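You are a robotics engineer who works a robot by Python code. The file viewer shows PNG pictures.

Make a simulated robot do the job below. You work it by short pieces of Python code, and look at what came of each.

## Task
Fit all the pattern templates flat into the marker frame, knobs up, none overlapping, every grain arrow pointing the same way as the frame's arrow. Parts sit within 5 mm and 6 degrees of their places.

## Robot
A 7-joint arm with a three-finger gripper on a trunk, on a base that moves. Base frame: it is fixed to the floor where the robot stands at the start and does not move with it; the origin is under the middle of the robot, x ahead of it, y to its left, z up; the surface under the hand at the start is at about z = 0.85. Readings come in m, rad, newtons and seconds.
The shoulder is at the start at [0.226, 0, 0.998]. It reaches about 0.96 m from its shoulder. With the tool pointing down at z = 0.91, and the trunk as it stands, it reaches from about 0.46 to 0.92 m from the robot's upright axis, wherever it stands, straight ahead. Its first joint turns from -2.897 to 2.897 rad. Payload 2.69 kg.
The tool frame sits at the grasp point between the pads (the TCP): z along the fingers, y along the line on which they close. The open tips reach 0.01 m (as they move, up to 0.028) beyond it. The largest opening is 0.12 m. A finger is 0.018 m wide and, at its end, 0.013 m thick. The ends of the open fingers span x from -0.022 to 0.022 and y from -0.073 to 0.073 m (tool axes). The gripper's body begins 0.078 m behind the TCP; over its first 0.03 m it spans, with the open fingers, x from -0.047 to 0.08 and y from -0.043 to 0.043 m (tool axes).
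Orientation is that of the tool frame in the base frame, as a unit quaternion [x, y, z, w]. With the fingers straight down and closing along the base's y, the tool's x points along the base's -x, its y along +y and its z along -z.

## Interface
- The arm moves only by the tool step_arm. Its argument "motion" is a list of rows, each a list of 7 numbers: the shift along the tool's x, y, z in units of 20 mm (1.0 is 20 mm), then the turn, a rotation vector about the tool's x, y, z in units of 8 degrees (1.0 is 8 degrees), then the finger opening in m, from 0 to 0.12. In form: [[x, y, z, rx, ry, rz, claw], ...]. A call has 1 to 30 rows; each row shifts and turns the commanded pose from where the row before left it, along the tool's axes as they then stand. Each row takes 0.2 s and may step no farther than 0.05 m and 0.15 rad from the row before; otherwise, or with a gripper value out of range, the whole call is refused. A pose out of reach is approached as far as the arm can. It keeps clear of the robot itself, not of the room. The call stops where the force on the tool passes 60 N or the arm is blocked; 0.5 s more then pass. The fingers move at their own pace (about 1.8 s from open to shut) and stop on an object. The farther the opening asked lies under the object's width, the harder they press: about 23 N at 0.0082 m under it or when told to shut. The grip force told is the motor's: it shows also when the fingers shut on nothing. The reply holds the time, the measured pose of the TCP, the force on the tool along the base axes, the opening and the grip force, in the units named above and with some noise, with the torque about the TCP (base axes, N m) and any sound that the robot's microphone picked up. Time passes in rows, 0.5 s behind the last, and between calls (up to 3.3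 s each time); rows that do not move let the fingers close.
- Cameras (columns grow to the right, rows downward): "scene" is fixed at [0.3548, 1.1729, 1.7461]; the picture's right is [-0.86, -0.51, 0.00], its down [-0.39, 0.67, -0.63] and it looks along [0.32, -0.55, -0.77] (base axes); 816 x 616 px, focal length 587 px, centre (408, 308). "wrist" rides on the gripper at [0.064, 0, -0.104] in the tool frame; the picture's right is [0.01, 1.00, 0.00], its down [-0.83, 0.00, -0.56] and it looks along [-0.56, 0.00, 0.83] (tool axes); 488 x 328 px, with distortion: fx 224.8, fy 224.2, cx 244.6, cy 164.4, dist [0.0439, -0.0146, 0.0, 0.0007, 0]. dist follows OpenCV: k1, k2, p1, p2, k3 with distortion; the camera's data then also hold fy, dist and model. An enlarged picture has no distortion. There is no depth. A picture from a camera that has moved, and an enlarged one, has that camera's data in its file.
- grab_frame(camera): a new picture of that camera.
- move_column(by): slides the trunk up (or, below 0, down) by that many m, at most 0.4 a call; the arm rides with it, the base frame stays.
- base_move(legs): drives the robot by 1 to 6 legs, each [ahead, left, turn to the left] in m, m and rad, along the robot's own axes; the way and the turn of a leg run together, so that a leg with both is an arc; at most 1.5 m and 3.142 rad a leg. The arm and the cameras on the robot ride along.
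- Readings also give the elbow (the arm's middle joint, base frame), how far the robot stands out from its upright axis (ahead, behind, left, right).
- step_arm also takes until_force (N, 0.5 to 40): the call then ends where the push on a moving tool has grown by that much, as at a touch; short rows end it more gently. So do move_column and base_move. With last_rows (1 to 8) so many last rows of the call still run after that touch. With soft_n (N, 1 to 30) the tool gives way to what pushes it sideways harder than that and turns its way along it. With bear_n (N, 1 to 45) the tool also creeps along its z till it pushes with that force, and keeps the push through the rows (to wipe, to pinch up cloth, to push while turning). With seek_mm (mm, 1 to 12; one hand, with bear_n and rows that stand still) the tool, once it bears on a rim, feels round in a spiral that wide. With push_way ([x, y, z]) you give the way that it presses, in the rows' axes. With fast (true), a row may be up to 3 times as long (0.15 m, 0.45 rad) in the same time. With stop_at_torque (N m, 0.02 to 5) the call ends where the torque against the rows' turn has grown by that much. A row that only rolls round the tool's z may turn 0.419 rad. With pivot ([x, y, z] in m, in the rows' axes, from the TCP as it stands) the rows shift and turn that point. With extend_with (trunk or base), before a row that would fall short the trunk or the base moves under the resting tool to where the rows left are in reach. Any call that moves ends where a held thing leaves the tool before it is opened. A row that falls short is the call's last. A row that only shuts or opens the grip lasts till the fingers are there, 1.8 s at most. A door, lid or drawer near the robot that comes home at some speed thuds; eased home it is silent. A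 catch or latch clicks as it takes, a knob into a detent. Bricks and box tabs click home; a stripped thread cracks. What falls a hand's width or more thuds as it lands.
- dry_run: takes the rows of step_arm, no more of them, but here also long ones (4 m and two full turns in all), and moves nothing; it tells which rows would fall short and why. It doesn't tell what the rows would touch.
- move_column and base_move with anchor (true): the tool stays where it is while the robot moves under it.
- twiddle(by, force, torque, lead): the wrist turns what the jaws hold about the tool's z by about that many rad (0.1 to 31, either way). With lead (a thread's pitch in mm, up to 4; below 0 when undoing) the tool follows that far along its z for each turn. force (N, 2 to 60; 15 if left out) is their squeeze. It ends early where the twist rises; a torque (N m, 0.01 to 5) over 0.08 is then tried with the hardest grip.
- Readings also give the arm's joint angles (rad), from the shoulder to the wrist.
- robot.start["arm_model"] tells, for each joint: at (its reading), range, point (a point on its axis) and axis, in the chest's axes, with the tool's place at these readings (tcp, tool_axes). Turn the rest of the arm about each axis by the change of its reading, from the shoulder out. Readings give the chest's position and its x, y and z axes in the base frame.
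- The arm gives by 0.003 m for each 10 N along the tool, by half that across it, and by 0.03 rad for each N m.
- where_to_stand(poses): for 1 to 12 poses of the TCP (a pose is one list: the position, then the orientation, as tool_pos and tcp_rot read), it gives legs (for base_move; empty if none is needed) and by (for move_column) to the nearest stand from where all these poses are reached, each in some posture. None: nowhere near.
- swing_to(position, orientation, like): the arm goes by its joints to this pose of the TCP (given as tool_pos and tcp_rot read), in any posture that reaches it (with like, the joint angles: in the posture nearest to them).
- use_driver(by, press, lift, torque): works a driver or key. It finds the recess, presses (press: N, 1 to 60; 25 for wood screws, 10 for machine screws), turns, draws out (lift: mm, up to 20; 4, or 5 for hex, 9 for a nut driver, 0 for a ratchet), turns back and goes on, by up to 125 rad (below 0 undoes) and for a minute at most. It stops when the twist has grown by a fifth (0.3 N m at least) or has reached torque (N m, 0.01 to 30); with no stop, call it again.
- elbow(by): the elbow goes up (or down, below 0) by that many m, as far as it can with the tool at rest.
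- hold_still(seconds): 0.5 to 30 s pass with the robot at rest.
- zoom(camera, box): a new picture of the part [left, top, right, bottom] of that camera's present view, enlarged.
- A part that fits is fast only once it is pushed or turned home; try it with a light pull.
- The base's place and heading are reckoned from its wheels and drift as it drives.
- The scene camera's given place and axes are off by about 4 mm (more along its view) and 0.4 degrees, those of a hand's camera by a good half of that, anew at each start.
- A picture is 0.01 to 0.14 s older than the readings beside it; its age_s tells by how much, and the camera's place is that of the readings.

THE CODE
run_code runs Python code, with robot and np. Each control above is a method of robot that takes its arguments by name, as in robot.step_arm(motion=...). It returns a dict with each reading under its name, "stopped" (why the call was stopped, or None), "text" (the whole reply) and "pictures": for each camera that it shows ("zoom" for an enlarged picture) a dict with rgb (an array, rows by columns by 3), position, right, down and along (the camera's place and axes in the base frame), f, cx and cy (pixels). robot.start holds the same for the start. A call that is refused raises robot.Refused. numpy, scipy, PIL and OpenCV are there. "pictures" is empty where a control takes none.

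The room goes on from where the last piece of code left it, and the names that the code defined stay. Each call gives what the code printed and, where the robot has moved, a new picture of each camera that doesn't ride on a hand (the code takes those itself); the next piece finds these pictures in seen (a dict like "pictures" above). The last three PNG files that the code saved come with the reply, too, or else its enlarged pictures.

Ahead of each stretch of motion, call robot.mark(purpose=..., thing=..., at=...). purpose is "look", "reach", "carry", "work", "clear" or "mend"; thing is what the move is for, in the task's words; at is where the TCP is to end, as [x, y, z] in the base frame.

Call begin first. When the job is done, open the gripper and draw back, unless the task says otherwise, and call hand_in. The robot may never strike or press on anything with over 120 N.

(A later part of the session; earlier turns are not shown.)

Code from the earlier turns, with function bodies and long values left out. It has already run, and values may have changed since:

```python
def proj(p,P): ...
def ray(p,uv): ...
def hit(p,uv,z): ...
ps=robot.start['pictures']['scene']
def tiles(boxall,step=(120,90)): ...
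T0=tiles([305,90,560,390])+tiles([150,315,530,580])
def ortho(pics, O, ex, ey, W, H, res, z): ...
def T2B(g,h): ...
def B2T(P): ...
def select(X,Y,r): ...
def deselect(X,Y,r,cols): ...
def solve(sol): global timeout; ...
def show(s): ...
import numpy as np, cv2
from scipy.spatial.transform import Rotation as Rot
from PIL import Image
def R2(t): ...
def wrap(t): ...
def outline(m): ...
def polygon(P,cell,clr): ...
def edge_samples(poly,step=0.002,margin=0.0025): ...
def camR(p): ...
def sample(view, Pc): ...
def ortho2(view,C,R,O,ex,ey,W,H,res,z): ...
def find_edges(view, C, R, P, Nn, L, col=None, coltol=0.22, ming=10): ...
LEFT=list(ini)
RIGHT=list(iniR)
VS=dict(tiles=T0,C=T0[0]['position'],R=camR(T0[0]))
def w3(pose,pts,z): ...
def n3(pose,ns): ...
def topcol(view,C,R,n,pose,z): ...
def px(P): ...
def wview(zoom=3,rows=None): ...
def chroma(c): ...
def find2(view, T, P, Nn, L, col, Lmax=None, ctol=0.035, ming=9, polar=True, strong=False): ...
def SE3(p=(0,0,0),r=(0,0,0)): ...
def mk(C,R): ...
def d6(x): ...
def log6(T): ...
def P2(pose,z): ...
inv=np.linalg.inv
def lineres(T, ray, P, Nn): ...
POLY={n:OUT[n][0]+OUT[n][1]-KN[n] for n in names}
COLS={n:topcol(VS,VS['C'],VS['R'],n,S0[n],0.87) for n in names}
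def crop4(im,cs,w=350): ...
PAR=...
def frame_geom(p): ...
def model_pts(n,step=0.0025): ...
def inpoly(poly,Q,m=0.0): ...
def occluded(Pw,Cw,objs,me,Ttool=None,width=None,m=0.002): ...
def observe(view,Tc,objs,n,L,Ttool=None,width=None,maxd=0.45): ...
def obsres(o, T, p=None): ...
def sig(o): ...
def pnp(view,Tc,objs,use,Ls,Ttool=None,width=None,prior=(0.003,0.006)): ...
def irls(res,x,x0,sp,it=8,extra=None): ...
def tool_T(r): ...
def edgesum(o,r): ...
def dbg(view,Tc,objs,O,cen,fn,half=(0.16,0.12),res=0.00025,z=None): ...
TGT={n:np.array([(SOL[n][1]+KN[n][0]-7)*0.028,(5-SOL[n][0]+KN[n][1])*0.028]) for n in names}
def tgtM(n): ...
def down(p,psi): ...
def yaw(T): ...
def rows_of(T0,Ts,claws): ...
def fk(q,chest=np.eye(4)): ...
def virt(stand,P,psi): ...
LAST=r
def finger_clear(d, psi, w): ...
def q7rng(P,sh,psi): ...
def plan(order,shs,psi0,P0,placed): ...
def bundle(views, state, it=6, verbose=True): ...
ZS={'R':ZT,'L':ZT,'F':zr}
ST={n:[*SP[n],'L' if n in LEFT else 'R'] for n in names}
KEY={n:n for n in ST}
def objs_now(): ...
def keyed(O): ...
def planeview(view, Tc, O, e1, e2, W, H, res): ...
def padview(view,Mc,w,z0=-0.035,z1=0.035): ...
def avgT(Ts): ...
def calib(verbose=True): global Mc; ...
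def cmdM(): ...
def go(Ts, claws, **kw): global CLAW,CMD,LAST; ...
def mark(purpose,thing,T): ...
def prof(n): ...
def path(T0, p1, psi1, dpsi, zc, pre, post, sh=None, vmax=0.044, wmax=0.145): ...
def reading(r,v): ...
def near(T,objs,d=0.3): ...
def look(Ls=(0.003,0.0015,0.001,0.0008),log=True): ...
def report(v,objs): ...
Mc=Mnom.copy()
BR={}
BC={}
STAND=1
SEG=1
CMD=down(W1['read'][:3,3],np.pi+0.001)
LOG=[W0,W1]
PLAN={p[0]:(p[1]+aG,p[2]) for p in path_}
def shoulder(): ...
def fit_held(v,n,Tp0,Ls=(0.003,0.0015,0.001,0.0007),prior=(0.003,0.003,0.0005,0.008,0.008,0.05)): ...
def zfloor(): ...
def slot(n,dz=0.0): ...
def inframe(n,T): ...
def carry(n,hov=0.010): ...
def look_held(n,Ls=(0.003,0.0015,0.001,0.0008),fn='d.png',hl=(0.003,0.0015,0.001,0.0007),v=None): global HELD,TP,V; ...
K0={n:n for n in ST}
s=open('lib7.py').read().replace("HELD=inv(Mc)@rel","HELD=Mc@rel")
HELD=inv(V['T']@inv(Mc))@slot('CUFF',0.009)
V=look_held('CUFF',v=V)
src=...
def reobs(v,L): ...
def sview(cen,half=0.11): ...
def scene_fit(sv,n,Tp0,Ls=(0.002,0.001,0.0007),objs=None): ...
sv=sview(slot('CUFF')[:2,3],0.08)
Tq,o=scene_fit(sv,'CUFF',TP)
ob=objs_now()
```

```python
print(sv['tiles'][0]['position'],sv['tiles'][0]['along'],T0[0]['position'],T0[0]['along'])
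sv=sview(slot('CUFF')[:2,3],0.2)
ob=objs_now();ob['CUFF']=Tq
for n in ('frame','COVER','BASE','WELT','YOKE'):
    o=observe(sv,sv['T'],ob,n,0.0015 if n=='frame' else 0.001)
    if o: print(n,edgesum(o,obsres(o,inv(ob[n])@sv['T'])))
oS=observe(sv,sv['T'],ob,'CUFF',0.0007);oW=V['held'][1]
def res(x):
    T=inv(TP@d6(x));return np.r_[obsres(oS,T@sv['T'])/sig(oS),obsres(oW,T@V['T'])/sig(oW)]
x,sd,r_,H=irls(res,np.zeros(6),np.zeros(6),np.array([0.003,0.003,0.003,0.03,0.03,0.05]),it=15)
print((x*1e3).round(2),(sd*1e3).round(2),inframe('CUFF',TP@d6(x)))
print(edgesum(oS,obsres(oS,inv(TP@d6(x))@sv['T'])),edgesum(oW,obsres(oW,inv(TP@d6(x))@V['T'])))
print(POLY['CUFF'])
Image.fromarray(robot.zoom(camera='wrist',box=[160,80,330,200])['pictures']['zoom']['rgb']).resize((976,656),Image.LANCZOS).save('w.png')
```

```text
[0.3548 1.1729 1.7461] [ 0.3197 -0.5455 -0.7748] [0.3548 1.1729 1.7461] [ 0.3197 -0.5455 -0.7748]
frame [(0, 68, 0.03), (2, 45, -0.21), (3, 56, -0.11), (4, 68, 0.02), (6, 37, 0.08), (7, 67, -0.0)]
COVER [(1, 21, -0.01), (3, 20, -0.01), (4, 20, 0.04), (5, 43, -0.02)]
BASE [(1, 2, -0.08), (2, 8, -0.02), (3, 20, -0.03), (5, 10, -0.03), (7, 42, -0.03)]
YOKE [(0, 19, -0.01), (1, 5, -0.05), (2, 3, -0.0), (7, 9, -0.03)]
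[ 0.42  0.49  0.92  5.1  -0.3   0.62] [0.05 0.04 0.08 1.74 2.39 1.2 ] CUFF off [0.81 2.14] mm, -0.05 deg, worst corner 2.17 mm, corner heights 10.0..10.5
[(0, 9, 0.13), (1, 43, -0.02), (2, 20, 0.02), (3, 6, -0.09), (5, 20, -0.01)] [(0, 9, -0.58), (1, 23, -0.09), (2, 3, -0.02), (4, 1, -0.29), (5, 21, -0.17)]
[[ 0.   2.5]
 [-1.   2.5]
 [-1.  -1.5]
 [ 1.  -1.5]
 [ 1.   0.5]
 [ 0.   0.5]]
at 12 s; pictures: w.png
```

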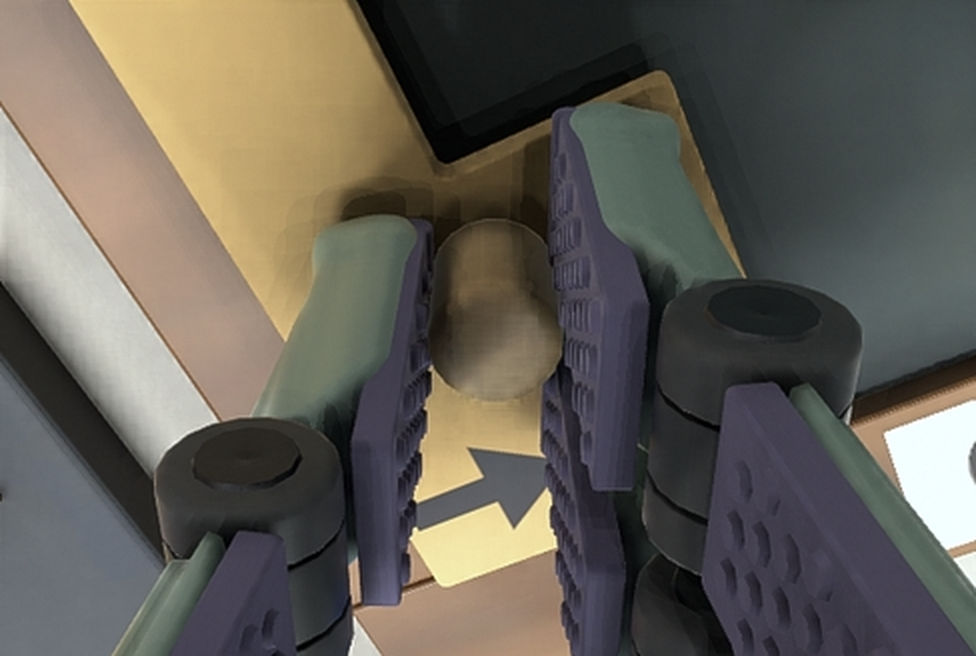

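```python
print([t['age_s'] for t in V['tiles']],[t['age_s'] for t in sv['tiles']])
Vold=V;TPold=TP.copy()
V=look_held('CUFF');LOG.pop()
print([t['age_s'] for t in V['tiles']],(log6(inv(Vold['T'])@V['T'])*1e3).round(2),V['C'],Vold['C'])
```

```text
[0.113, 0.113, 0.113, 0.113, 0.113, 0.113, 0.113, 0.113, 0.113, 0.113, 0.113, 0.113] [0.126, 0.126, 0.126, 0.126]
 held CUFF 57/60 mad 0.01 edges [0, 1, 2, 4, 5] d [ 0.   0.   0.1  0.3 -3.2  0.1] sd [0.09 0.08 0.22 4.09 6.51 2.01]
 fit: YOKE 45/45 0.06, COVER 52/52 0.02, frame 61/61 0.06
 tool-cmd [ 0.3 -0.   0.3  2.  -2.2  0.5] tool-read [ 0.1  0.2 -0.4  0.6  1.   1.2]
  CUFF off [0.42 1.66] mm, -0.08 deg, worst corner 1.70 mm, corner heights 9.1..9.8
[0.113, 0.113, 0.113, 0.113, 0.113, 0.113, 0.113, 0.113, 0.113, 0.113, 0.113, 0.113] [ 0.01 -0.   -0.02  0.01  0.02 -0.  ] [0.6132 0.5701 1.0051] [0.6132 0.5701 1.0051]
at 12 s; pictures: d.png
```

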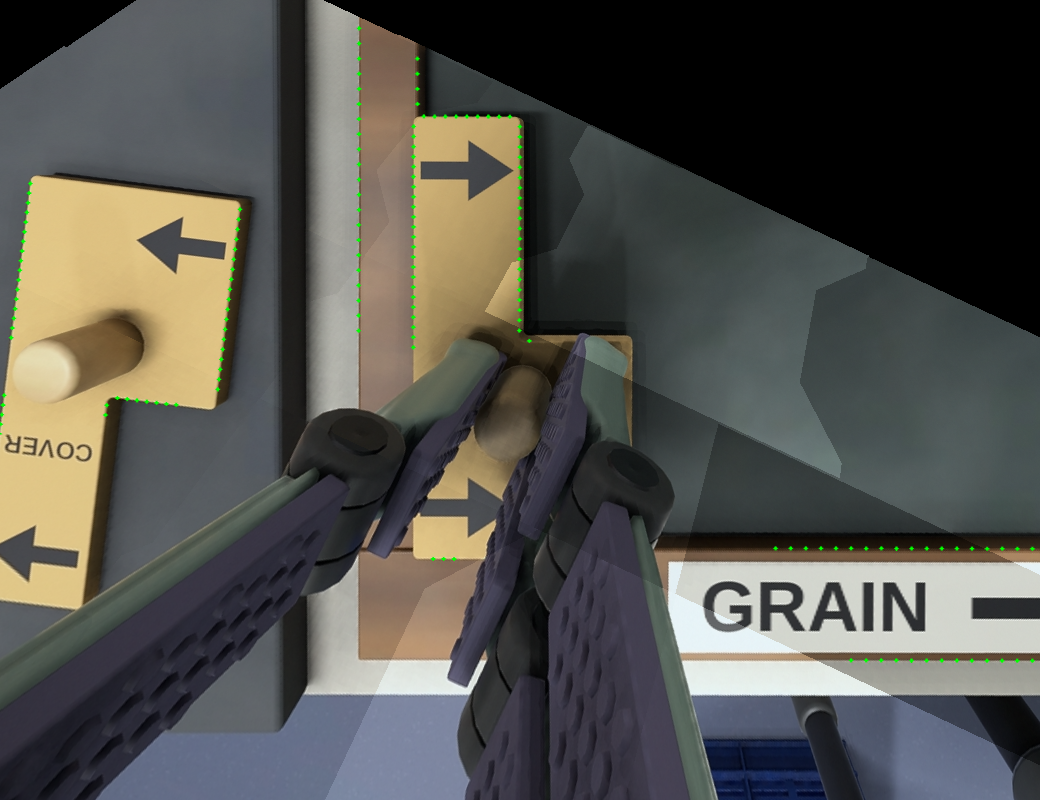

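```python
def seam(v):
    ts=v['tiles'];out=[]
    for i,a_ in enumerate(ts):
        for j,b_ in enumerate(ts):
            if j<=i: continue
            h,w=a_['rgb'].shape[:2]
            uu,vv=np.meshgrid(np.arange(w)+.5,np.arange(h)+.5)
            u2=(uu-a_['cx'])/a_['f']*b_['f']+b_['cx'];v2=(vv-a_['cy'])/a_['f']*b_['f']+b_['cy']
            m=(u2>3)&(u2<w-3)&(v2>3)&(v2<h-3)&(uu>3)&(uu<w-3)&(vv>3)&(vv<h-3)
            if m.sum()<15000: continue
            ga=cv2.GaussianBlur(cv2.cvtColor(a_['rgb'],cv2.COLOR_RGB2GRAY).astype(np.float32),(0,0),1.2)
            gb=cv2.GaussianBlur(cv2.remap(cv2.cvtColor(b_['rgb'],cv2.COLOR_RGB2GRAY).astype(np.float32),(u2-.5).astype(np.float32),(v2-.5).astype(np.float32),cv2.INTER_LINEAR,borderMode=cv2.BORDER_REPLICATE),(0,0),1.2)
            gy,gx=np.gradient(ga)
            Am=np.c_[gx[m],gy[m],gb[m],gb[m]**2/100,np.ones(m.sum())]
            x=np.linalg.lstsq(Am,ga[m],rcond=None)[0];out.append((i,j,x[:2].round(2).tolist()))
    return out
print(seam(V))
oW=V['held'][1];ob=objs_now();rel0=V['held'][2]
def rs(o,s): o=dict(o);o['ray']=o['ray']*np.array([1+s[0],1+s[1],1]);return o
for sp_ in (1e-7,0.01):
    def res(x):
        Tc=V['T']@d6(x[6:12]);T=inv(TP@d6(x[:6]))
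        return np.concatenate([obsres(oS,T@sv['T'])/sig(oS),obsres(rs(oW,x[12:]),T@Tc)/sig(oW)]+[obsres(rs(o,x[12:]),inv(ob[o['n']])@Tc)/sig(o) for o in V['O']])
    x,sd,r_,H=irls(res,np.zeros(14),np.zeros(14),np.array([0.003,0.003,0.003,0.03,0.03,0.05]+[0.003]*3+[0.02]*3+[sp_]*2),it=20)
    print((x*1e3).round(2),(sd*1e3).round(2),inframe('CUFF',TP@d6(x[:6])),np.log1p(r_**2).sum())
    Tc=V['T']@d6(x[6:12]);T=inv(TP@d6(x[:6]))
    print(edgesum(oS,obsres(oS,T@sv['T'])),edgesum(oW,obsres(rs(oW,x[12:]),T@Tc)))
    for o in V['O']: print(o['n'],edgesum(o,obsres(rs(o,x[12:]),inv(ob[o['n']])@Tc)))
```

```text
[(0, 1, [-0.07, -0.07]), (0, 4, [-0.26, 0.02]), (1, 2, [-0.02, 0.11]), (1, 5, [-0.07, 0.43]), (2, 3, [-0.19, 0.08]), (2, 6, [-0.02, 0.27]), (3, 7, [-1.62, 1.02]), (4, 5, [-0.03, 0.12]), (4, 8, [0.1, 0.45]), (5, 6, [0.06, -0.05]), (5, 9, [0.06, 0.33]), (6, 7, [-0.11, -0.0]), (6, 10, [-0.04, 0.31]), (7, 11, [0.04, 0.21]), (8, 9, [-0.09, 0.04]), (9, 10, [-0.07, -0.01]), (10, 11, [-0.03, -0.03])]
[ 0.49  0.47  0.7   4.65  3.13  0.55 -0.11  0.02 -0.84  1.2   2.01 -0.55
 -0.    0.  ] [0.05 0.04 0.08 1.64 2.35 1.09 0.14 0.19 0.11 1.12 0.63 0.25 0.   0.  ] CUFF off [0.9  2.13] mm, -0.05 deg, worst corner 2.15 mm, corner heights 9.9..10.3 37.54148303499183
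[(0, 9, 0.16), (1, 43, -0.01), (2, 20, 0.01), (3, 6, -0.09), (5, 20, -0.0)] [(0, 9, -0.03), (1, 23, -0.05), (2, 3, 0.02), (4, 1, -0.03), (5, 21, -0.06)]
YOKE [(0, 15, 0.04), (1, 10, 0.13), (2, 7, -0.02), (3, 8, 0.06), (4, 5, 0.07)]
COVER [(1, 2, -0.01), (2, 7, 0.13), (3, 19, 0.0), (5, 24, 0.09)]
frame [(0, 4, -0.1), (3, 20, 0.17), (4, 21, -0.07), (7, 16, 0.14)]
[ 0.47  0.47  0.72  3.98  3.14  0.05  0.03 -0.1  -1.44  0.2   0.86 -0.28
 -4.89 -4.75] [0.06 0.04 0.1  1.84 2.35 1.25 0.18 0.66 0.81 3.81 1.25 0.43 5.14 7.26] CUFF off [0.88 2.13] mm, -0.08 deg, worst corner 2.17 mm, corner heights 9.9..10.4 35.70311339037849
[(0, 9, 0.15), (1, 43, -0.01), (2, 20, 0.02), (3, 6, -0.09), (5, 20, -0.01)] [(0, 9, -0.02), (1, 23, -0.05), (2, 3, 0.01), (4, 1, -0.06), (5, 21, -0.06)]
YOKE [(0, 15, 0.04), (1, 10, 0.14), (2, 7, -0.03), (3, 8, 0.05), (4, 5, 0.07)]
COVER [(1, 2, -0.02), (2, 7, 0.16), (3, 19, -0.0), (5, 24, 0.1)]
frame [(0, 4, -0.07), (3, 20, 0.14), (4, 21, -0.09), (7, 16, 0.12)]
at 12 s; pictures: none, as the robot has not moved
```

```python
s=open('lib3.py').read()
s=s.replace("if Ttool is not None: k&=(np.abs","if Ttool is not None and view.get('maxd',0)<2: k&=(np.abs")
s=s.replace("    if k.sum()<4: return None\n    P,Nn,ids,ta","    if view.get('caps') and k.any(): k[k]=~capsule_occ(P[k]@To[:3,:3].T+To[:3,3],Tc[:3,3],view['caps'])\n    if k.sum()<4: return None\n    P,Nn,ids,ta")
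s+=r'''
def capsule_occ(Pw,Cw,caps):
    d=Cw-Pw;d/=np.linalg.norm(d,axis=1)[:,None];occ=np.zeros(len(Pw),bool)
    for a,b,r in caps:
        for t in np.linspace(0,1,int(np.linalg.norm(b-a)/0.015)+2):
            q=a+t*(b-a)-Pw;occ|=np.linalg.norm(q-(q*d).sum(1)[:,None]*d,axis=1)<r
    return occ
'''
open('lib3.py','w').write(s);exec(s)
src=r'''
def armcaps(Tt):
    f=lambda p:(Tt@np.r_[p,1])[:3]
    el=(inv(BR[STAND])@np.r_[LAST['elbow'],1])[:3];sh=np.r_[shoulder(),LAST['chest position'][2]-0.005]
    return [(f([0,0,-0.108]),f([0,0,-0.235]),0.048),(f([0.064,0,-0.108]),f([0.064,0,-0.115]),0.024),(f([0,0,-0.235]),el,0.045),(el,sh,0.05)]
def subset(o,k): return {a:(b[k] if isinstance(b,np.ndarray) and len(b)==len(k) else b) for a,b in o.items()}
def whiten(o):
    s=np.sqrt((0.25*o['px'])**2+0.00005**2);ss=0.00005*(1+np.abs(o['ta']))+0.15*o['px']
    return inv(np.linalg.cholesky(np.diag(s**2)+np.outer(ss,ss)*(o['ids'][:,None]==o['ids'][None,:])))
def gn(res,x,it=4):
    for _ in range(it):
        r=res(x);J=np.stack([(res(x+1e-6*e)-r)/1e-6 for e in np.eye(len(x))],1);H=J.T@J;x=x-np.linalg.solve(H,J.T@r)
    return x,np.sqrt(np.diag(inv(H))),res(x)
def measure(n,fn='d.png',v=None,floor=False):
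    # both cameras, the commanded pose and the grip together
    global HELD,V,TP,SV
    H0=HELD.copy();new=v is None
    if new:
        v=wview();v.update(r=LAST,read=reading(LAST,v),stand=STAND,seg=SEG,cmd=CMD.copy(),w=LAST['gripper_width'],objs=dict(KEY))
    objs=objs_now();Tt=inv(BR[STAND])@v['read']
    known=SEG in BC and not LAST['stopped']
    if known: Tt=avgT([Tt,cmdM()])
    Tg=Tt@Mc;use=near(Tg,objs);v['T']=Tg
    Tp,oW=fit_held(v,n,Tt@H0,(0.002,0.001,0.0007),prior=(0.001,0.001,0.0003,0.006,0.006,0.03));objs[n]=Tp;rel=inv(Tg)@Tp
    Tc,O=pnp(v,Tg,objs,use,(0.002,0.0012,0.0008),Tt,v['w'],prior=(0.0006,0.002));O=keyed(O);Tp=Tc@rel;objs[n]=Tp
    wr=inframe(n,Tp)
    sv=sview(Tp[:2,3],0.085) if new or 'sv' not in v else v['sv'];sv['caps']=armcaps(Tc@inv(Mc));x=np.zeros(6);oS=None
    for L in (0.0015,0.001,0.0007):
        objs[n]=Tp@d6(x);oS=observe(sv,sv['T'],objs,n,L,Tc@inv(Mc),v['w'])
        if oS is None: break
        s=np.sqrt(sig(oS)**2+(L*0.25*(L>0.0008))**2)
        x,_,r,_=irls(lambda x: obsres(oS,inv(Tp@d6(x))@sv['T'])/s,x,np.zeros(6),np.array([0.001,0.001,1e-6,1e-6,1e-6,0.01]))
    items=[]
    def add(o,T,kind):
        if o is None: return
        k=np.abs(obsres(o,T))<0.0003+0.3*o['px']
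        if k.sum()>=3: o=subset(o,k);items.append((o,whiten(o),kind))
    add(oS,inv(Tp@d6(x))@sv['T'],'s');add(oW,inv(Tp)@Tc,'w')
    for o in O: add(o,inv(objs[o['n']])@Tc,'m')
    Mi=inv(Mc);oi={k:inv(T) for k,T in objs.items()}
    def res(x):
        C=Tc@d6(x[6:]);P=Tp@d6(x[:6]);Pi=inv(P)
        out=[Wh@obsres(o,Pi@sv['T'] if kind=='s' else Pi@C if kind=='w' else oi[o['n']]@C) for o,Wh,kind in items]
        out.append(log6(inv(Tt)@C@Mi)/np.r_[0.0007,0.0007,0.0004,0.002,0.002,0.002])
        out.append(log6(inv(H0)@Mc@inv(C)@P)/np.r_[0.001,0.001,0.0002,0.005,0.005,0.02])
        return np.concatenate(out)
    x,sd,r=gn(res,np.zeros(12))
    v['T']=Tc@d6(x[6:]);TP=Tp@d6(x[:6]);v['O']=O;rel=inv(v['T'])@TP;v['held']=(n,oW,rel);v['sv']=sv;objs[n]=TP
    HELD=Mc@rel;V=v;SV=sv;report(v,objs)
    if new: LOG.append(v)
    print('  wrist only:',wr)
    print('  JOINT:',inframe(n,TP),'sd',(sd[[0,1,2,5]]*1e3).round(2),'chi %.2f'%np.sqrt(np.mean(r**2)),'scene',[] if oS is None else edgesum(oS,obsres(oS,inv(TP)@sv['T'])))
    if fn:
        a_=dbg(v,v['T'],objs,O+[oW]*(oW is not None),slot(n)[:2,3],None,half=(0.11,0.09),res=0.0003,z=TP[2,3])
        b_=dbg(sv,sv['T'],objs,[oS]*(oS is not None),slot(n)[:2,3],None,half=(0.09,0.09),res=0.0003,z=TP[2,3])
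        Image.fromarray(np.hstack([a_,b_])).save(fn)
    for w in LOG[:-6]: w.pop('sv',None)
    return v
def lower(n,press=0.0004,aim=(0,0,0),**kw):
    # moves the measured template onto its place: first sideways, then straight down
    T0=cmdM();Tt=V['T']@inv(Mc);goal=slot(n)@SE3([aim[0],aim[1],0],[0,0,aim[2]])
    h=TP[2,3]-goal[2,3];dy=wrap(yaw(goal)-yaw(TP))
    D=SE3(goal[:3,3])@SE3(r=[0,0,dy])@SE3(-TP[:3,3])
    T1=D@T0
    hs=[z for z in (h-0.001,h-0.003,0.004,0.002,0.0006) if z<h];hs=[z for i,z in enumerate(hs) if i==0 or z<min(hs[:i])-0.0005]+[-press]
    Ts=[SE3([0,0,z])@T1 for z in hs]
    mark('carry',n+' template',Ts[-1])
    return go(Ts,CLAW,until_force=6,**kw)
'''
open('lib9.py','w').write(src);exec(src)
V=LOG[-1];V['objs']=dict(KEY)
HELD[:3,:3]=down([0,0,0],0)[:3,:3]@Rot.from_rotvec([0,0,-yaw(HELD)]).as_matrix();HELD[2,3]=0.0307
V=measure('CUFF',v=V);calib()
```

```text
held CUFF 57/60 mad 0.02 edges [0, 1, 2, 4, 5] d [-0.   0.  -0.1 -3.1 -4.3  0.4] sd [0.09 0.07 0.18 3.6  4.82 1.97]
 fit: YOKE 45/45 0.04, COVER 52/52 0.05, frame 61/61 0.11
 tool-cmd [ 1.   0.  -0.3 -0.1 -2.7 -1.5] tool-read [ 0.8  0.2 -1.  -1.5  0.6 -0.9]
  wrist only: CUFF off [0.41 1.66] mm, -0.06 deg, worst corner 1.69 mm, corner heights 9.1..9.4
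  JOINT: CUFF off [0.89 2.18] mm, -0.05 deg, worst corner 2.21 mm, corner heights 10.0..10.3 sd [0.07 0.06 0.1  0.48] chi 0.42 scene [(0, 9, 0.12), (1, 43, 0.0), (2, 20, 0.07), (3, 3, 0.05), (5, 15, 0.06)]
mount [  64.74   -0.99 -104.59] [-3.1  1.7  0.6] sd [0.2 0.3 0.5 0.7 1.  1.3] rms 0.64
at 12 s; pictures: d.png
```

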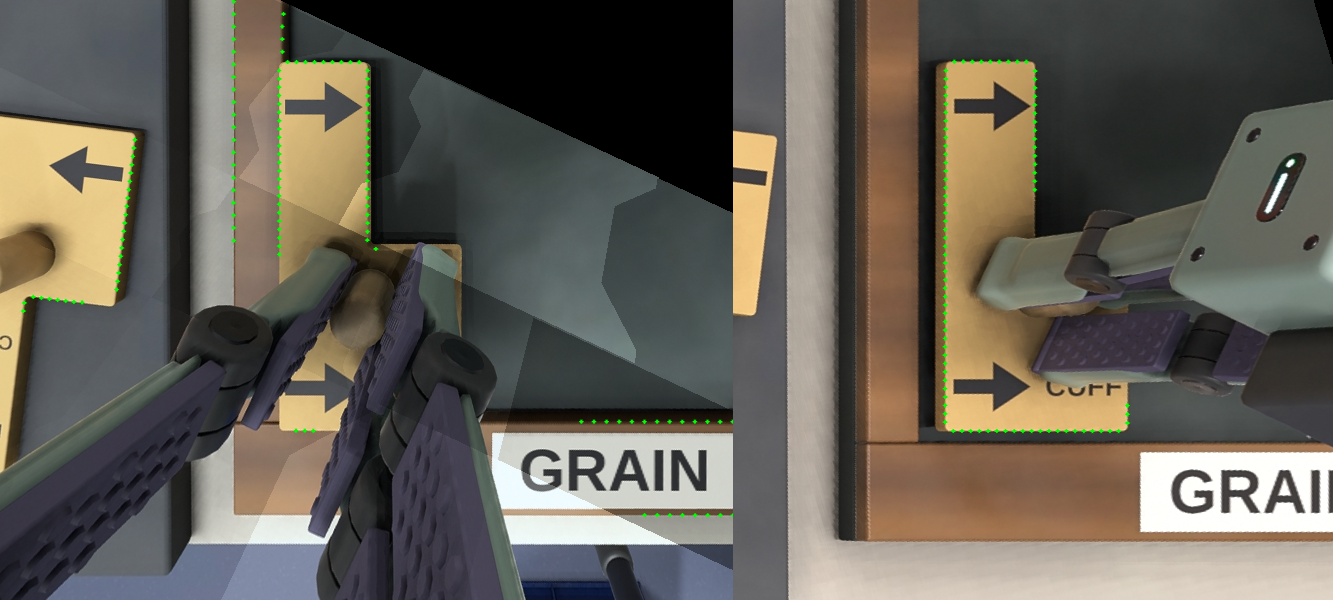

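```python
r=lower('CUFF')
V=measure('CUFF');calib()
```

```text
t 13.8 rows 6 F [0.4, 1.1, 4.9] M [-0.05, 0.0, 0.04] w 0.014 gf 14.9 q [-0.457, 1.881, -1.524, 1.653, -1.257, 1.588, 2.325] elbow z 1.109 trunk 0.038 
   ["joints allow a turn about the tool's z of: [0.698, -5.236]"]
 held CUFF 60/60 mad 0.01 edges [0, 1, 2, 4, 5] d [ 0.1  0.1  0.1 -6.  -1.1  1.3] sd [0.09 0.06 0.16 3.05 4.38 1.74]
 fit: YOKE 37/37 0.02, COVER 52/52 0.06, frame 64/75 0.10
 tool-cmd [ 0.3 -0.1 -1.1  1.5 -1.4 -0.3] tool-read [-0.1 -0.9 -0.1 -1.7 -0.   0.2]
  wrist only: CUFF off [-0.34 -0.22] mm, -0.04 deg, worst corner 0.37 mm, corner heights 0.2..0.5
  JOINT: CUFF off [-0.17 -0.07] mm, -0.05 deg, worst corner 0.21 mm, corner heights 0.5..0.7 sd [0.07 0.06 0.1  0.47] chi 0.52 scene [(0, 9, 0.08), (1, 43, -0.07), (2, 20, 0.01), (3, 3, 0.02), (5, 15, -0.04)]
mount [  64.73   -1.1  -104.56] [-3.2  2.1  0.4] sd [0.2 0.3 0.5 0.6 0.9 1.2] rms 0.63
at 14 s; pictures: scene, d.png
```

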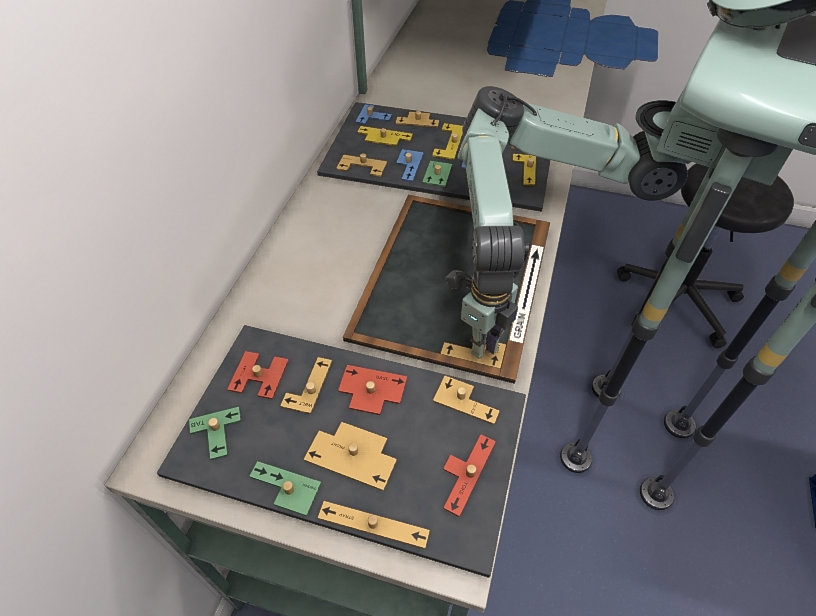

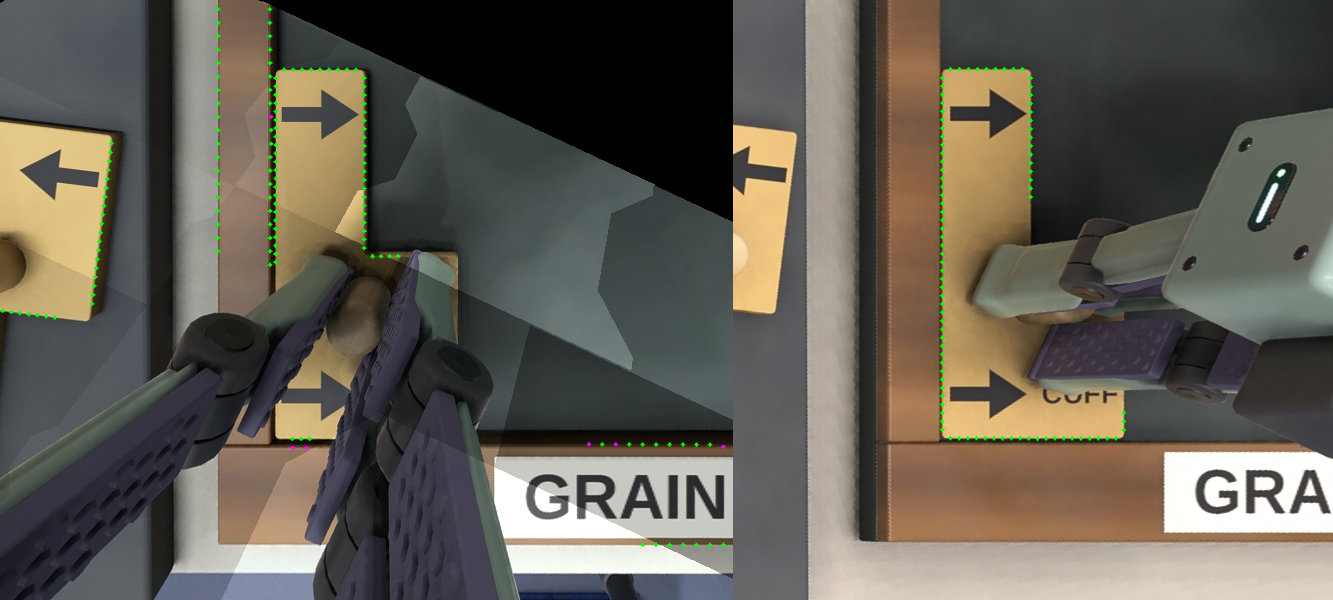

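```python
ZS['P']=0.8590;LOG[-1]['cmd']=None;calib()
s=open('lib7.py').read().replace("zfloor()+PAR['th']+dz","ZS['P']+dz");open('lib7.py','w').write(s);exec(s)
src=r'''
PLACED=[] if 'PLACED' not in globals() else PLACED
def release(n,w=0.027):
    T0=cmdM();Ts=[T0,SE3([0,0,0.008])@T0,SE3([0,0,0.028])@T0]
    mark('clear',n+' template',Ts[-1]);r=go(Ts,w)
    ST[n+'_p']=[TP[0,3],TP[1,3],yaw(TP),'P'];KEY[n]=n+'_p';PLACED.append(n)
    if r['stopped']: raise SystemExit
def reach(n):
    T0=cmdM();psi=PLAN[n][0];zg=ZS[ST[n][3]]+0.0305
    prev=PLACED[-1];dpsi=psi-(PLAN[prev][0]+PLAN[prev][1]);dpsi+=wrap(psi-yaw(T0)-dpsi)
    Ts=path(T0,ST[n][:2],psi,dpsi,zg+0.042,[],[zg+0.026,zg+0.012,zg+0.003,zg],sh=shoulder())
    d=robot.dry_run(motion=rows_of(T0,Ts,0.034))['text']
    if 'every row' not in d: print(d);raise SystemExit
    mark('reach',n+' template',Ts[-1]);r=go(Ts,0.034)
    if r['stopped']: raise SystemExit
def check_placed(ns,fn=None):
    objs=objs_now();Tt=inv(BR[STAND])@tool_T(LAST)
    cen=np.mean([objs[n][:2,3] for n in ns],0);half=max(np.linalg.norm(objs[n][:2,3]-cen) for n in ns)+0.085
    sv=sview(cen,half);sv['caps']=armcaps(Tt);O=[]
    for n in ns:
        Tq,o=scene_fit(sv,n,objs[n],(0.001,0.0007),dict(objs))
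        if o is not None and o['good']>40 and o['sd'][:2].max()<0.0001 and o['sd'][5]<0.002:
            ST[KEY[n]][:3]=[Tq[0,3],Tq[1,3],yaw(Tq)];objs[n]=Tq;O.append(o);print('  placed:',inframe(n,Tq).split(', corner h')[0],o['good'],o['tot'])
        else: print('  placed:',n,'not well seen',None if o is None else (o['good'],o['tot']))
    if fn: dbg(sv,sv['T'],objs,O,cen,fn,half=(half,half),res=max(0.00025,half/500),z=ZS['P'])
    return sv
def at_knob(n):
    global V,HELD
    v=look((0.002,0.0012,0.0008));v['objs']=dict(KEY);V=v
    HELD=inv(v['T']@inv(Mc))@objs_now()[n];print('  knob in tool',(HELD[:3,3]*1e3).round(1));calib()
    return v
def grip(n):
    global HELD
    T0=cmdM();e=HELD[:3,3]-[0,0,0.0305];Ts=[T0]
    if np.abs(e[:2]).max()>0.0008 or abs(e[2])>0.001:
        T1=T0@SE3(e);Ts=[T1,T1];HELD=SE3(-e)@HELD
    mark('reach',n+' template',Ts[-1]);r=go(Ts,[CLAW]*(len(Ts)-1)+[0.007])
    HELD[1,3]=0.0003;KEY[n]=None
    if not(0.012<r['gripper_width']<0.0165) or r['stopped']: raise SystemExit
'''
open('lib10.py','w').write(src);exec(src)
release('CUFF');reach('LINING');V=at_knob('LINING')
check_placed(['CUFF'],'s.png')
_=dbg(V,V['T'],objs_now(),V['O'],ST['LINING'][:2],'d.png',half=(0.12,0.09),res=0.0003,z=ZS['R'])
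```

```text
mount [  64.69   -1.13 -104.53] [-3.1  2.1  0.5] sd [0.2 0.3 0.5 0.6 0.9 1.3] rms 0.60
t 15.5 rows 3 F [-1.3, 0.1, -0.6] M [0.01, -0.01, -0.02] w 0.027 gf 0.0 q [-0.463, 1.916, -1.492, 1.623, -1.222, 1.623, 2.313] elbow z 1.1234 trunk 0.037 
   ["joints allow a turn about the tool's z of: [0.698, -5.236]"]
t 19.7 rows 19 F [-0.2, -0.4, 0.0] M [0.01, -0.01, -0.02] w 0.0342 gf 0.0 q [1.428, 1.745, -1.14, 2.48, -1.127, 1.686, 0.871] elbow z 1.0765 trunk 0.037 
   ["joints allow a turn about the tool's z of: [1.047, -4.014]"]
 fit: DIVIDER 65/66 0.02
 tool-cmd [ 0.1 -0.2  0.  -2.8  2.9  0.4] tool-read [ 0.8 -0.4 -0.6 -0.7 -0.7  1.2]
  knob in tool [-0.2  0.1 30.5]
mount [  64.79   -1.21 -104.6 ] [-3.1  1.8  1.3] sd [0.2 0.3 0.4 0.5 0.7 0.9] rms 0.64
  placed: CUFF off [-0.16 -0.06] mm, -0.06 deg, worst corner 0.21 mm 123 123
at 20 s; pictures: scene, s.png, d.png
```

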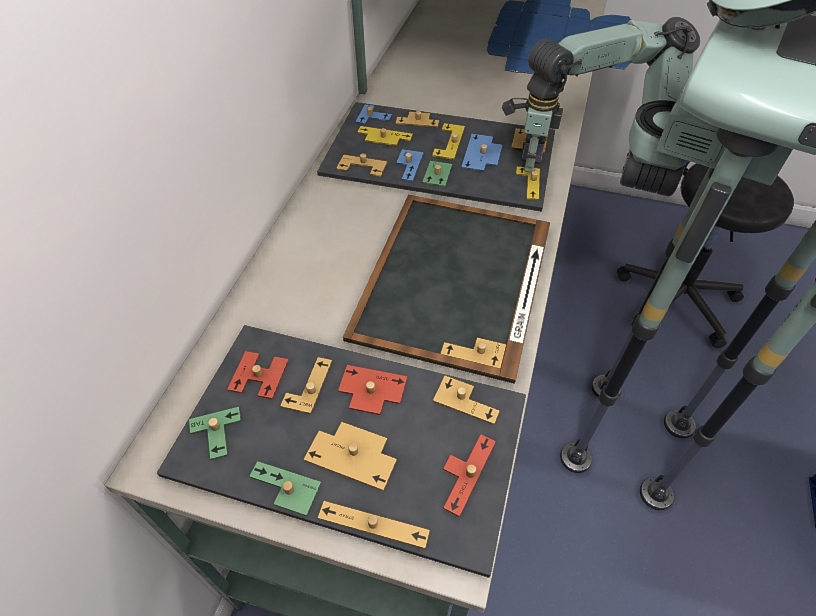

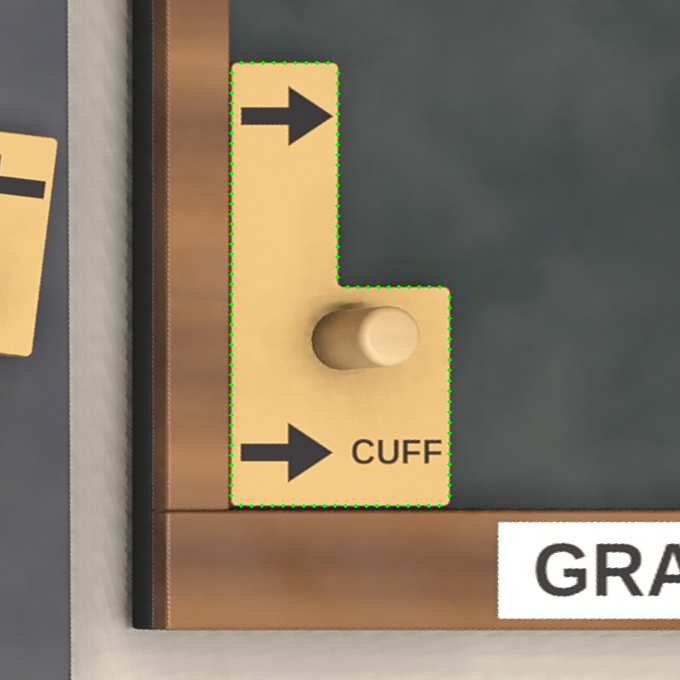

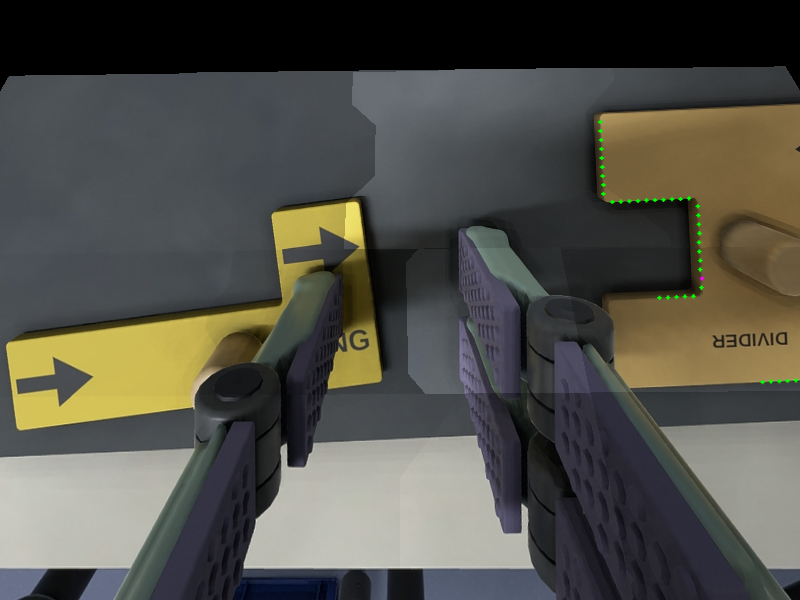

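```python
print(LAST['text'])
src=r'''
def find_piece(sv,n,guess,z,R=0.09,angs=np.radians(np.arange(-40,41,3))):
    F=objs_now()['frame'];ex,ey=F[:2,0],F[:2,1];half=R+0.1;res=0.001
    O0=np.array(guess[:2])-half*ex+half*ey;N=int(2*half/res)
    im=ortho2(sv,sv['T'][:3,3],sv['T'][:3,:3],O0,ex,-ey,N,N,res,z).astype(np.float32)
    m=((np.linalg.norm(chroma(im)-chroma(COLS[n]),axis=2)<0.05)&(im.sum(2)>0.5*COLS[n].sum())).astype(np.float32)
    best=(-1e9,)
    for da in angs:
        q=polygon(POLY[n],0.028,0.0007)@R2(guess[2]+da).T;d=np.c_[q@ex,-q@ey]/res+100
        tm=np.zeros((201,201),np.uint8);cv2.fillPoly(tm,[np.round(d).astype(np.int32)],1)
        k=tm.astype(np.float32)*2-cv2.dilate(tm,np.ones((9,9),np.uint8))
        sc=cv2.matchTemplate(m,k.astype(np.float32),cv2.TM_CCORR);j,i=np.unravel_index(sc.argmax(),sc.shape)
        if sc[j,i]/tm.sum()>best[0]: best=(sc[j,i]/tm.sum(),np.r_[O0+(i+100)*res*ex-(j+100)*res*ey,guess[2]+da])
    return best
def survey(ns,fn=None,update=False):
    objs=objs_now();cen=np.mean([objs[n][:2,3] for n in ns],0);half=max(np.linalg.norm(objs[n][:2,3]-cen) for n in ns)+0.085
    sv=sview(cen,half);sv['caps']=armcaps(inv(BR[STAND])@tool_T(LAST));O=[];out=[]
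    for n in ns:
        Tq,o=scene_fit(sv,n,objs[n],(0.001,0.0007),dict(objs))
        if o is None: out.append(n+' not seen');continue
        O.append(o);e=inv(objs[n])@Tq;out.append('%s %d/%d d %.1f mm %.1f deg'%(n,o['good'],o['tot'],np.linalg.norm(e[:2,3])*1e3,np.degrees(yaw(e))))
    print('; '.join(out))
    if fn: dbg(sv,sv['T'],objs,O,cen,fn,half=(half,half),res=max(0.00025,half/500),z=objs[ns[0]][2,3])
    return sv
'''
open('lib11.py','w').write(src);exec(src)
sv=survey([n for n in RIGHT if n!='CUFF'],'s.png');_=survey(LEFT)
sc,pg=find_piece(sv,'LINING',ST['LINING'][:3],ZS['R'])
Tq,o=scene_fit(sv,'LINING',P2(pg,ZS['R']),(0.003,0.002,0.001,0.0007));print(sc,o['good'],o['tot'],(B2T(Tq[:2,3])-B2T(ST['LINING'][:2]))*1e3,np.degrees(yaw(Tq)-ST['LINING'][2]))
Tw,o2=fit_held(V,'LINING',Tq,(0.002,0.001,0.0007))
print((inv(V['T']@inv(Mc))@Tq)[:3,3])
```

```text
time_s: 19.7
tool_pos: [0.6849, 0.0352, 0.8977]
tcp_rot: [0.992, 0.123, 0.002, 0.001]
wrist_force: [-0.2, -0.4, 0.0]
moment: [0.01, -0.01, -0.02]
gripper_width: 0.0342
grasp_force: 0.0
joint angles: [1.428, 1.745, -1.14, 2.48, -1.127, 1.686, 0.871]
elbow: [0.5005, -0.2734, 1.0765]
joints allow a turn about the tool's z of: [1.047, -4.014]
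trunk travel left (down, up): [-0.576, 0.037]
robot x, y, heading: [0.1898, 0.0734, 0.003]
stands out: [0.58, 0.306, 0.306, 0.411]
chest position: [0.3177, 0.0733, 0.9984]
chest axes: [[1.0, 0.0009, 0.0], [-0.0009, 1.0, 0.0], [0.0, 0.0, 1.0]]
COLLAR 134/134 d 0.0 mm 0.0 deg; LID 136/136 d 0.0 mm 0.0 deg; LOOP 112/112 d 0.0 mm -0.0 deg; FLAP 95/95 d 0.0 mm -0.0 deg; STAY 80/80 d 0.0 mm 0.0 deg; PATCH 72/72 d 0.1 mm -0.0 deg; FACING 109/109 d 0.0 mm 0.0 deg; BACK 114/114 d 0.1 mm 0.0 deg; LINING not seen; DIVIDER 77/106 d 0.1 mm 0.1 deg
TAB 91/91 d 0.0 mm 0.0 deg; GUSSET 153/153 d 0.0 mm -0.0 deg; WELT 117/117 d 0.0 mm -0.0 deg; BINDING 123/123 d 0.0 mm 0.0 deg; FRONT 136/136 d 0.0 mm 0.0 deg; BASE 113/113 d 0.0 mm -0.0 deg; STRAP 134/134 d 0.0 mm -0.0 deg; YOKE 89/89 d 0.0 mm 0.0 deg; COVER 104/104 d 0.0 mm 0.0 deg
0.6341337464497805 56 82 [-53.11588741 -16.89160579] -0.41454918778090005
 held LINING 50/75 mad 0.01 edges [0, 2, 4] d [-0.   0.1  0.   2.3 -2.7  0.5] sd [3.   0.17 0.35 5.88 5.29 2.73]
[-0.01692805 -0.0531398   0.03021709]
at 20 s; pictures: s.png
```

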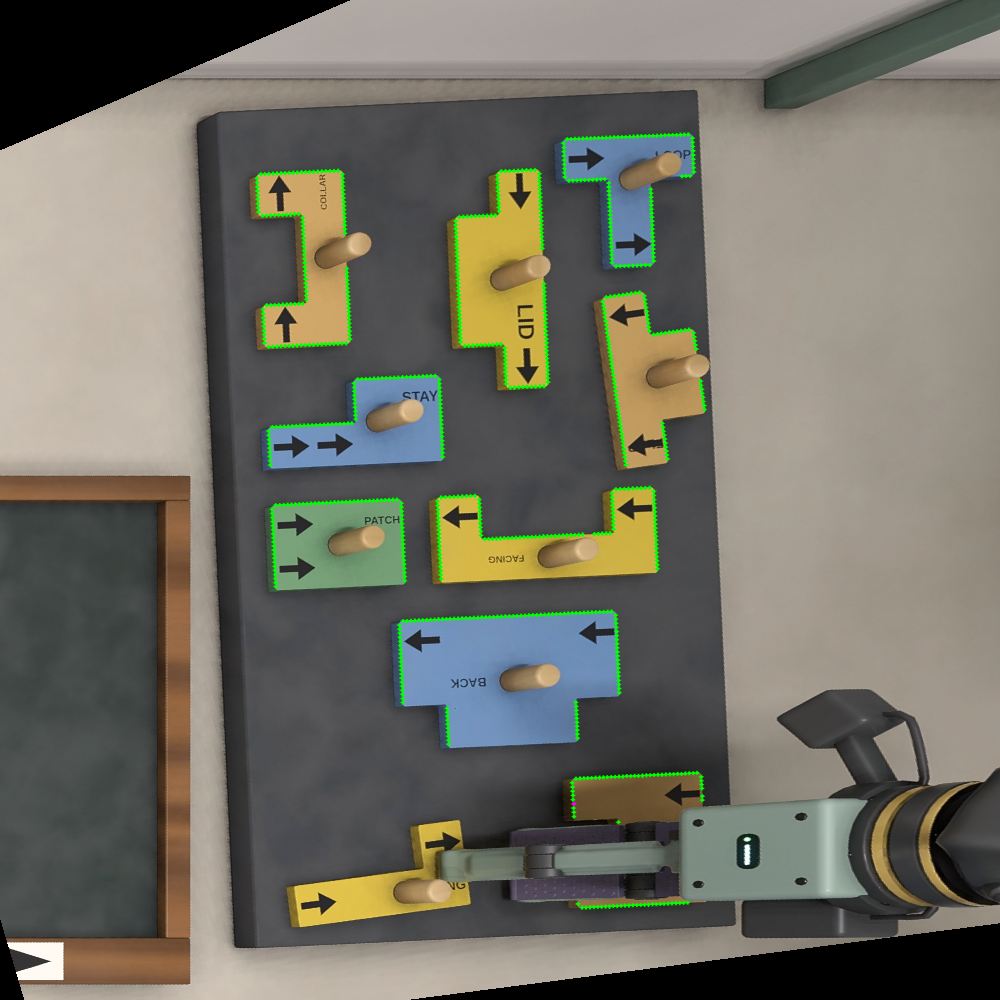

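```python
Tw,o2=fit_held(V,'LINING',Tq,(0.006,0.004,0.002,0.001,0.0007),prior=(0.01,0.01,1e-5,1e-5,1e-5,0.05))
Tq,o=scene_fit(sv,'LINING',Tw,(0.001,0.0007));print(o['good'],o['tot'],(log6(inv(Tw)@Tq)*1e3).round(2))
ST['LINING_b']=[Tq[0,3],Tq[1,3],yaw(Tq),'R'];KEY['LINING']='LINING_b'
s=open('lib10.py').read().replace("zg=ZS[ST[n][3]]","zg=ZS[ST[KEY[n]][3]]").replace("path(T0,ST[n][:2]","path(T0,ST[KEY[n]][:2]");open('lib10.py','w').write(s);exec(s)
print(np.linalg.norm(Tq[:2,3]-shoulder()))
T0_=cmdM();zg=ZS['R']+0.0305
Ts=path(T0_,Tq[:2,3],yaw(T0_),0.0,zg+0.032,[zg+0.01,zg+0.026],[zg+0.026,zg+0.012,zg+0.003,zg],vmax=0.03)
print(len(Ts),robot.dry_run(motion=rows_of(T0_,Ts,0.034))['text'])
```

```text
held LINING 70/70 mad 0.02 edges [0, 1, 2, 3, 4] d [ 5.1  0.  -0.   0.   0.  -0.9] sd [0.05 0.03 0.01 0.01 0.01 0.78]
74 82 [ 0.17 -0.06  0.    0.   -0.    0.69]
0.2395888107387485
7 every row is in reach
at 20 s; pictures: scene
```

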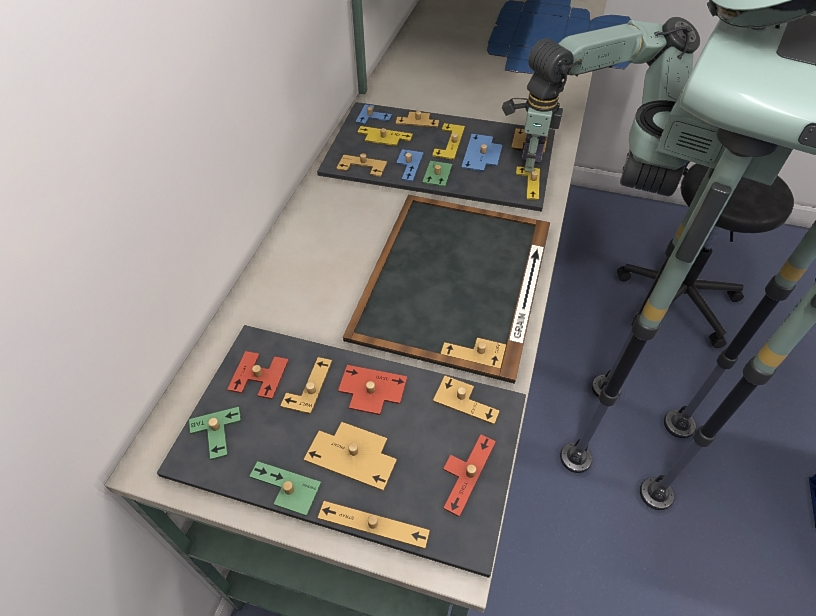

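```python
src=r'''
def reach(n):
    T0=cmdM();psi=PLAN[n][0];zg=ZS[ST[KEY[n]][3]]+0.0305
    prev=PLACED[-1];dpsi=psi-(PLAN[prev][0]+PLAN[prev][1]);dpsi+=wrap(psi-yaw(T0)-dpsi)
    Ts=path(T0,ST[KEY[n]][:2],psi,dpsi,zg+0.042,[],[zg+0.027],sh=shoulder())
    d=robot.dry_run(motion=rows_of(T0,Ts+[SE3([0,0,-0.027])@Ts[-1]],0.034))['text']
    if 'every row' not in d: print(d);raise SystemExit
    mark('reach',n+' template',SE3([0,0,-0.027])@Ts[-1]);r=go(Ts,0.034)
    if r['stopped']: raise SystemExit
def at_knob(n,fn=None):
    global V,TK
    v=look((0.002,0.0012,0.0008));v['objs']=dict(KEY);V=v;T=objs_now()[n]
    TK,o=fit_held(v,n,T,(0.002,0.001,0.0007),prior=(0.002,0.002,1e-5,1e-5,1e-5,0.02))
    if fn: dbg(v,v['T'],objs_now(),v['O'],T[:2,3],fn,half=(0.12,0.09),res=0.0003,z=T[2,3])
    good=0 if o is None else (np.abs(obsres(o,inv(TK)@v['T']))<3e-4).sum()
    if o is None or good<0.7*o['tot'] or good<20 or np.linalg.norm(TK[:3,3]-T[:3,3])>0.001:
        print('template not where expected');dbg(v,v['T'],objs_now(),v['O'],T[:2,3],'d.png',half=(0.12,0.09),res=0.0003,z=T[2,3]);raise SystemExit
    print('  knob in tool',((inv(v['T']@inv(Mc))@TK)[:3,3]*1e3).round(1));calib()
    return v
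def grip(n):
    global HELD
    T0=cmdM();Tt=V['T']@inv(Mc);goal=down(TK[:3,3]+[0,0,0.0305],yaw(T0))
    T1=down(goal[:3,3]+0.7*(T0[:3,3]-Tt[:3,3]),yaw(T0));h=T0[2,3]-T1[2,3]
    Ts=[SE3([0,0,z])@T1 for z in (h*0.72,h*0.33,h*0.08,0,0)]
    mark('reach',n+' template',Ts[-1]);r=go(Ts,[CLAW]*4+[0.007])
    HELD=inv(goal)@TK;HELD[:2,3]=[0.0,0.0002];KEY[n]=None
    if not(0.012<r['gripper_width']<0.0165) or r['stopped']: raise SystemExit
'''
open('lib12.py','w').write(src);exec(src)
LOG[-1]['objs']['LINING']=None
T0_=cmdM()
Ts=path(T0_,Tq[:2,3],yaw(T0_),0.0,zg+0.032,[zg+0.01,zg+0.026],[zg+0.027],vmax=0.03)
mark('mend','LINING template',SE3([0,0,-0.027])@Ts[-1]);r=go(Ts,0.034)
V=at_knob('LINING','d.png')
```

```text
t 21.0 rows 4 F [-0.7, -0.2, 0.3] M [-0.03, 0.0, 0.02] w 0.0342 gf 0.1 q [1.346, 1.843, -1.028, 2.513, -0.974, 1.653, 1.021] elbow z 1.1133 trunk 0.037 
   ["joints allow a turn about the tool's z of: [0.524, -4.189]"]
 fit: LINING 61/61 0.04, DIVIDER 76/76 0.03, frame 59/66 0.04
 tool-cmd [-0.2 -0.5  0.2 -7.4 -4.6  0.3] tool-read [ 0.  -0.9  0.4 -3.8 -1.6  0.7]
 held LINING 61/61 mad 0.04 edges [2, 3, 4, 5] d [ 0.   0.  -0.  -0.  -0.   1.7] sd [0.05 0.04 0.01 0.01 0.01 1.25]
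  knob in tool [ 0.5  0.1 57.3]
mount [  64.81   -1.34 -104.57] [-3.4  2.1  1.6] sd [0.2 0.3 0.4 0.5 0.7 0.8] rms 0.71
at 21 s; pictures: scene, d.png
```

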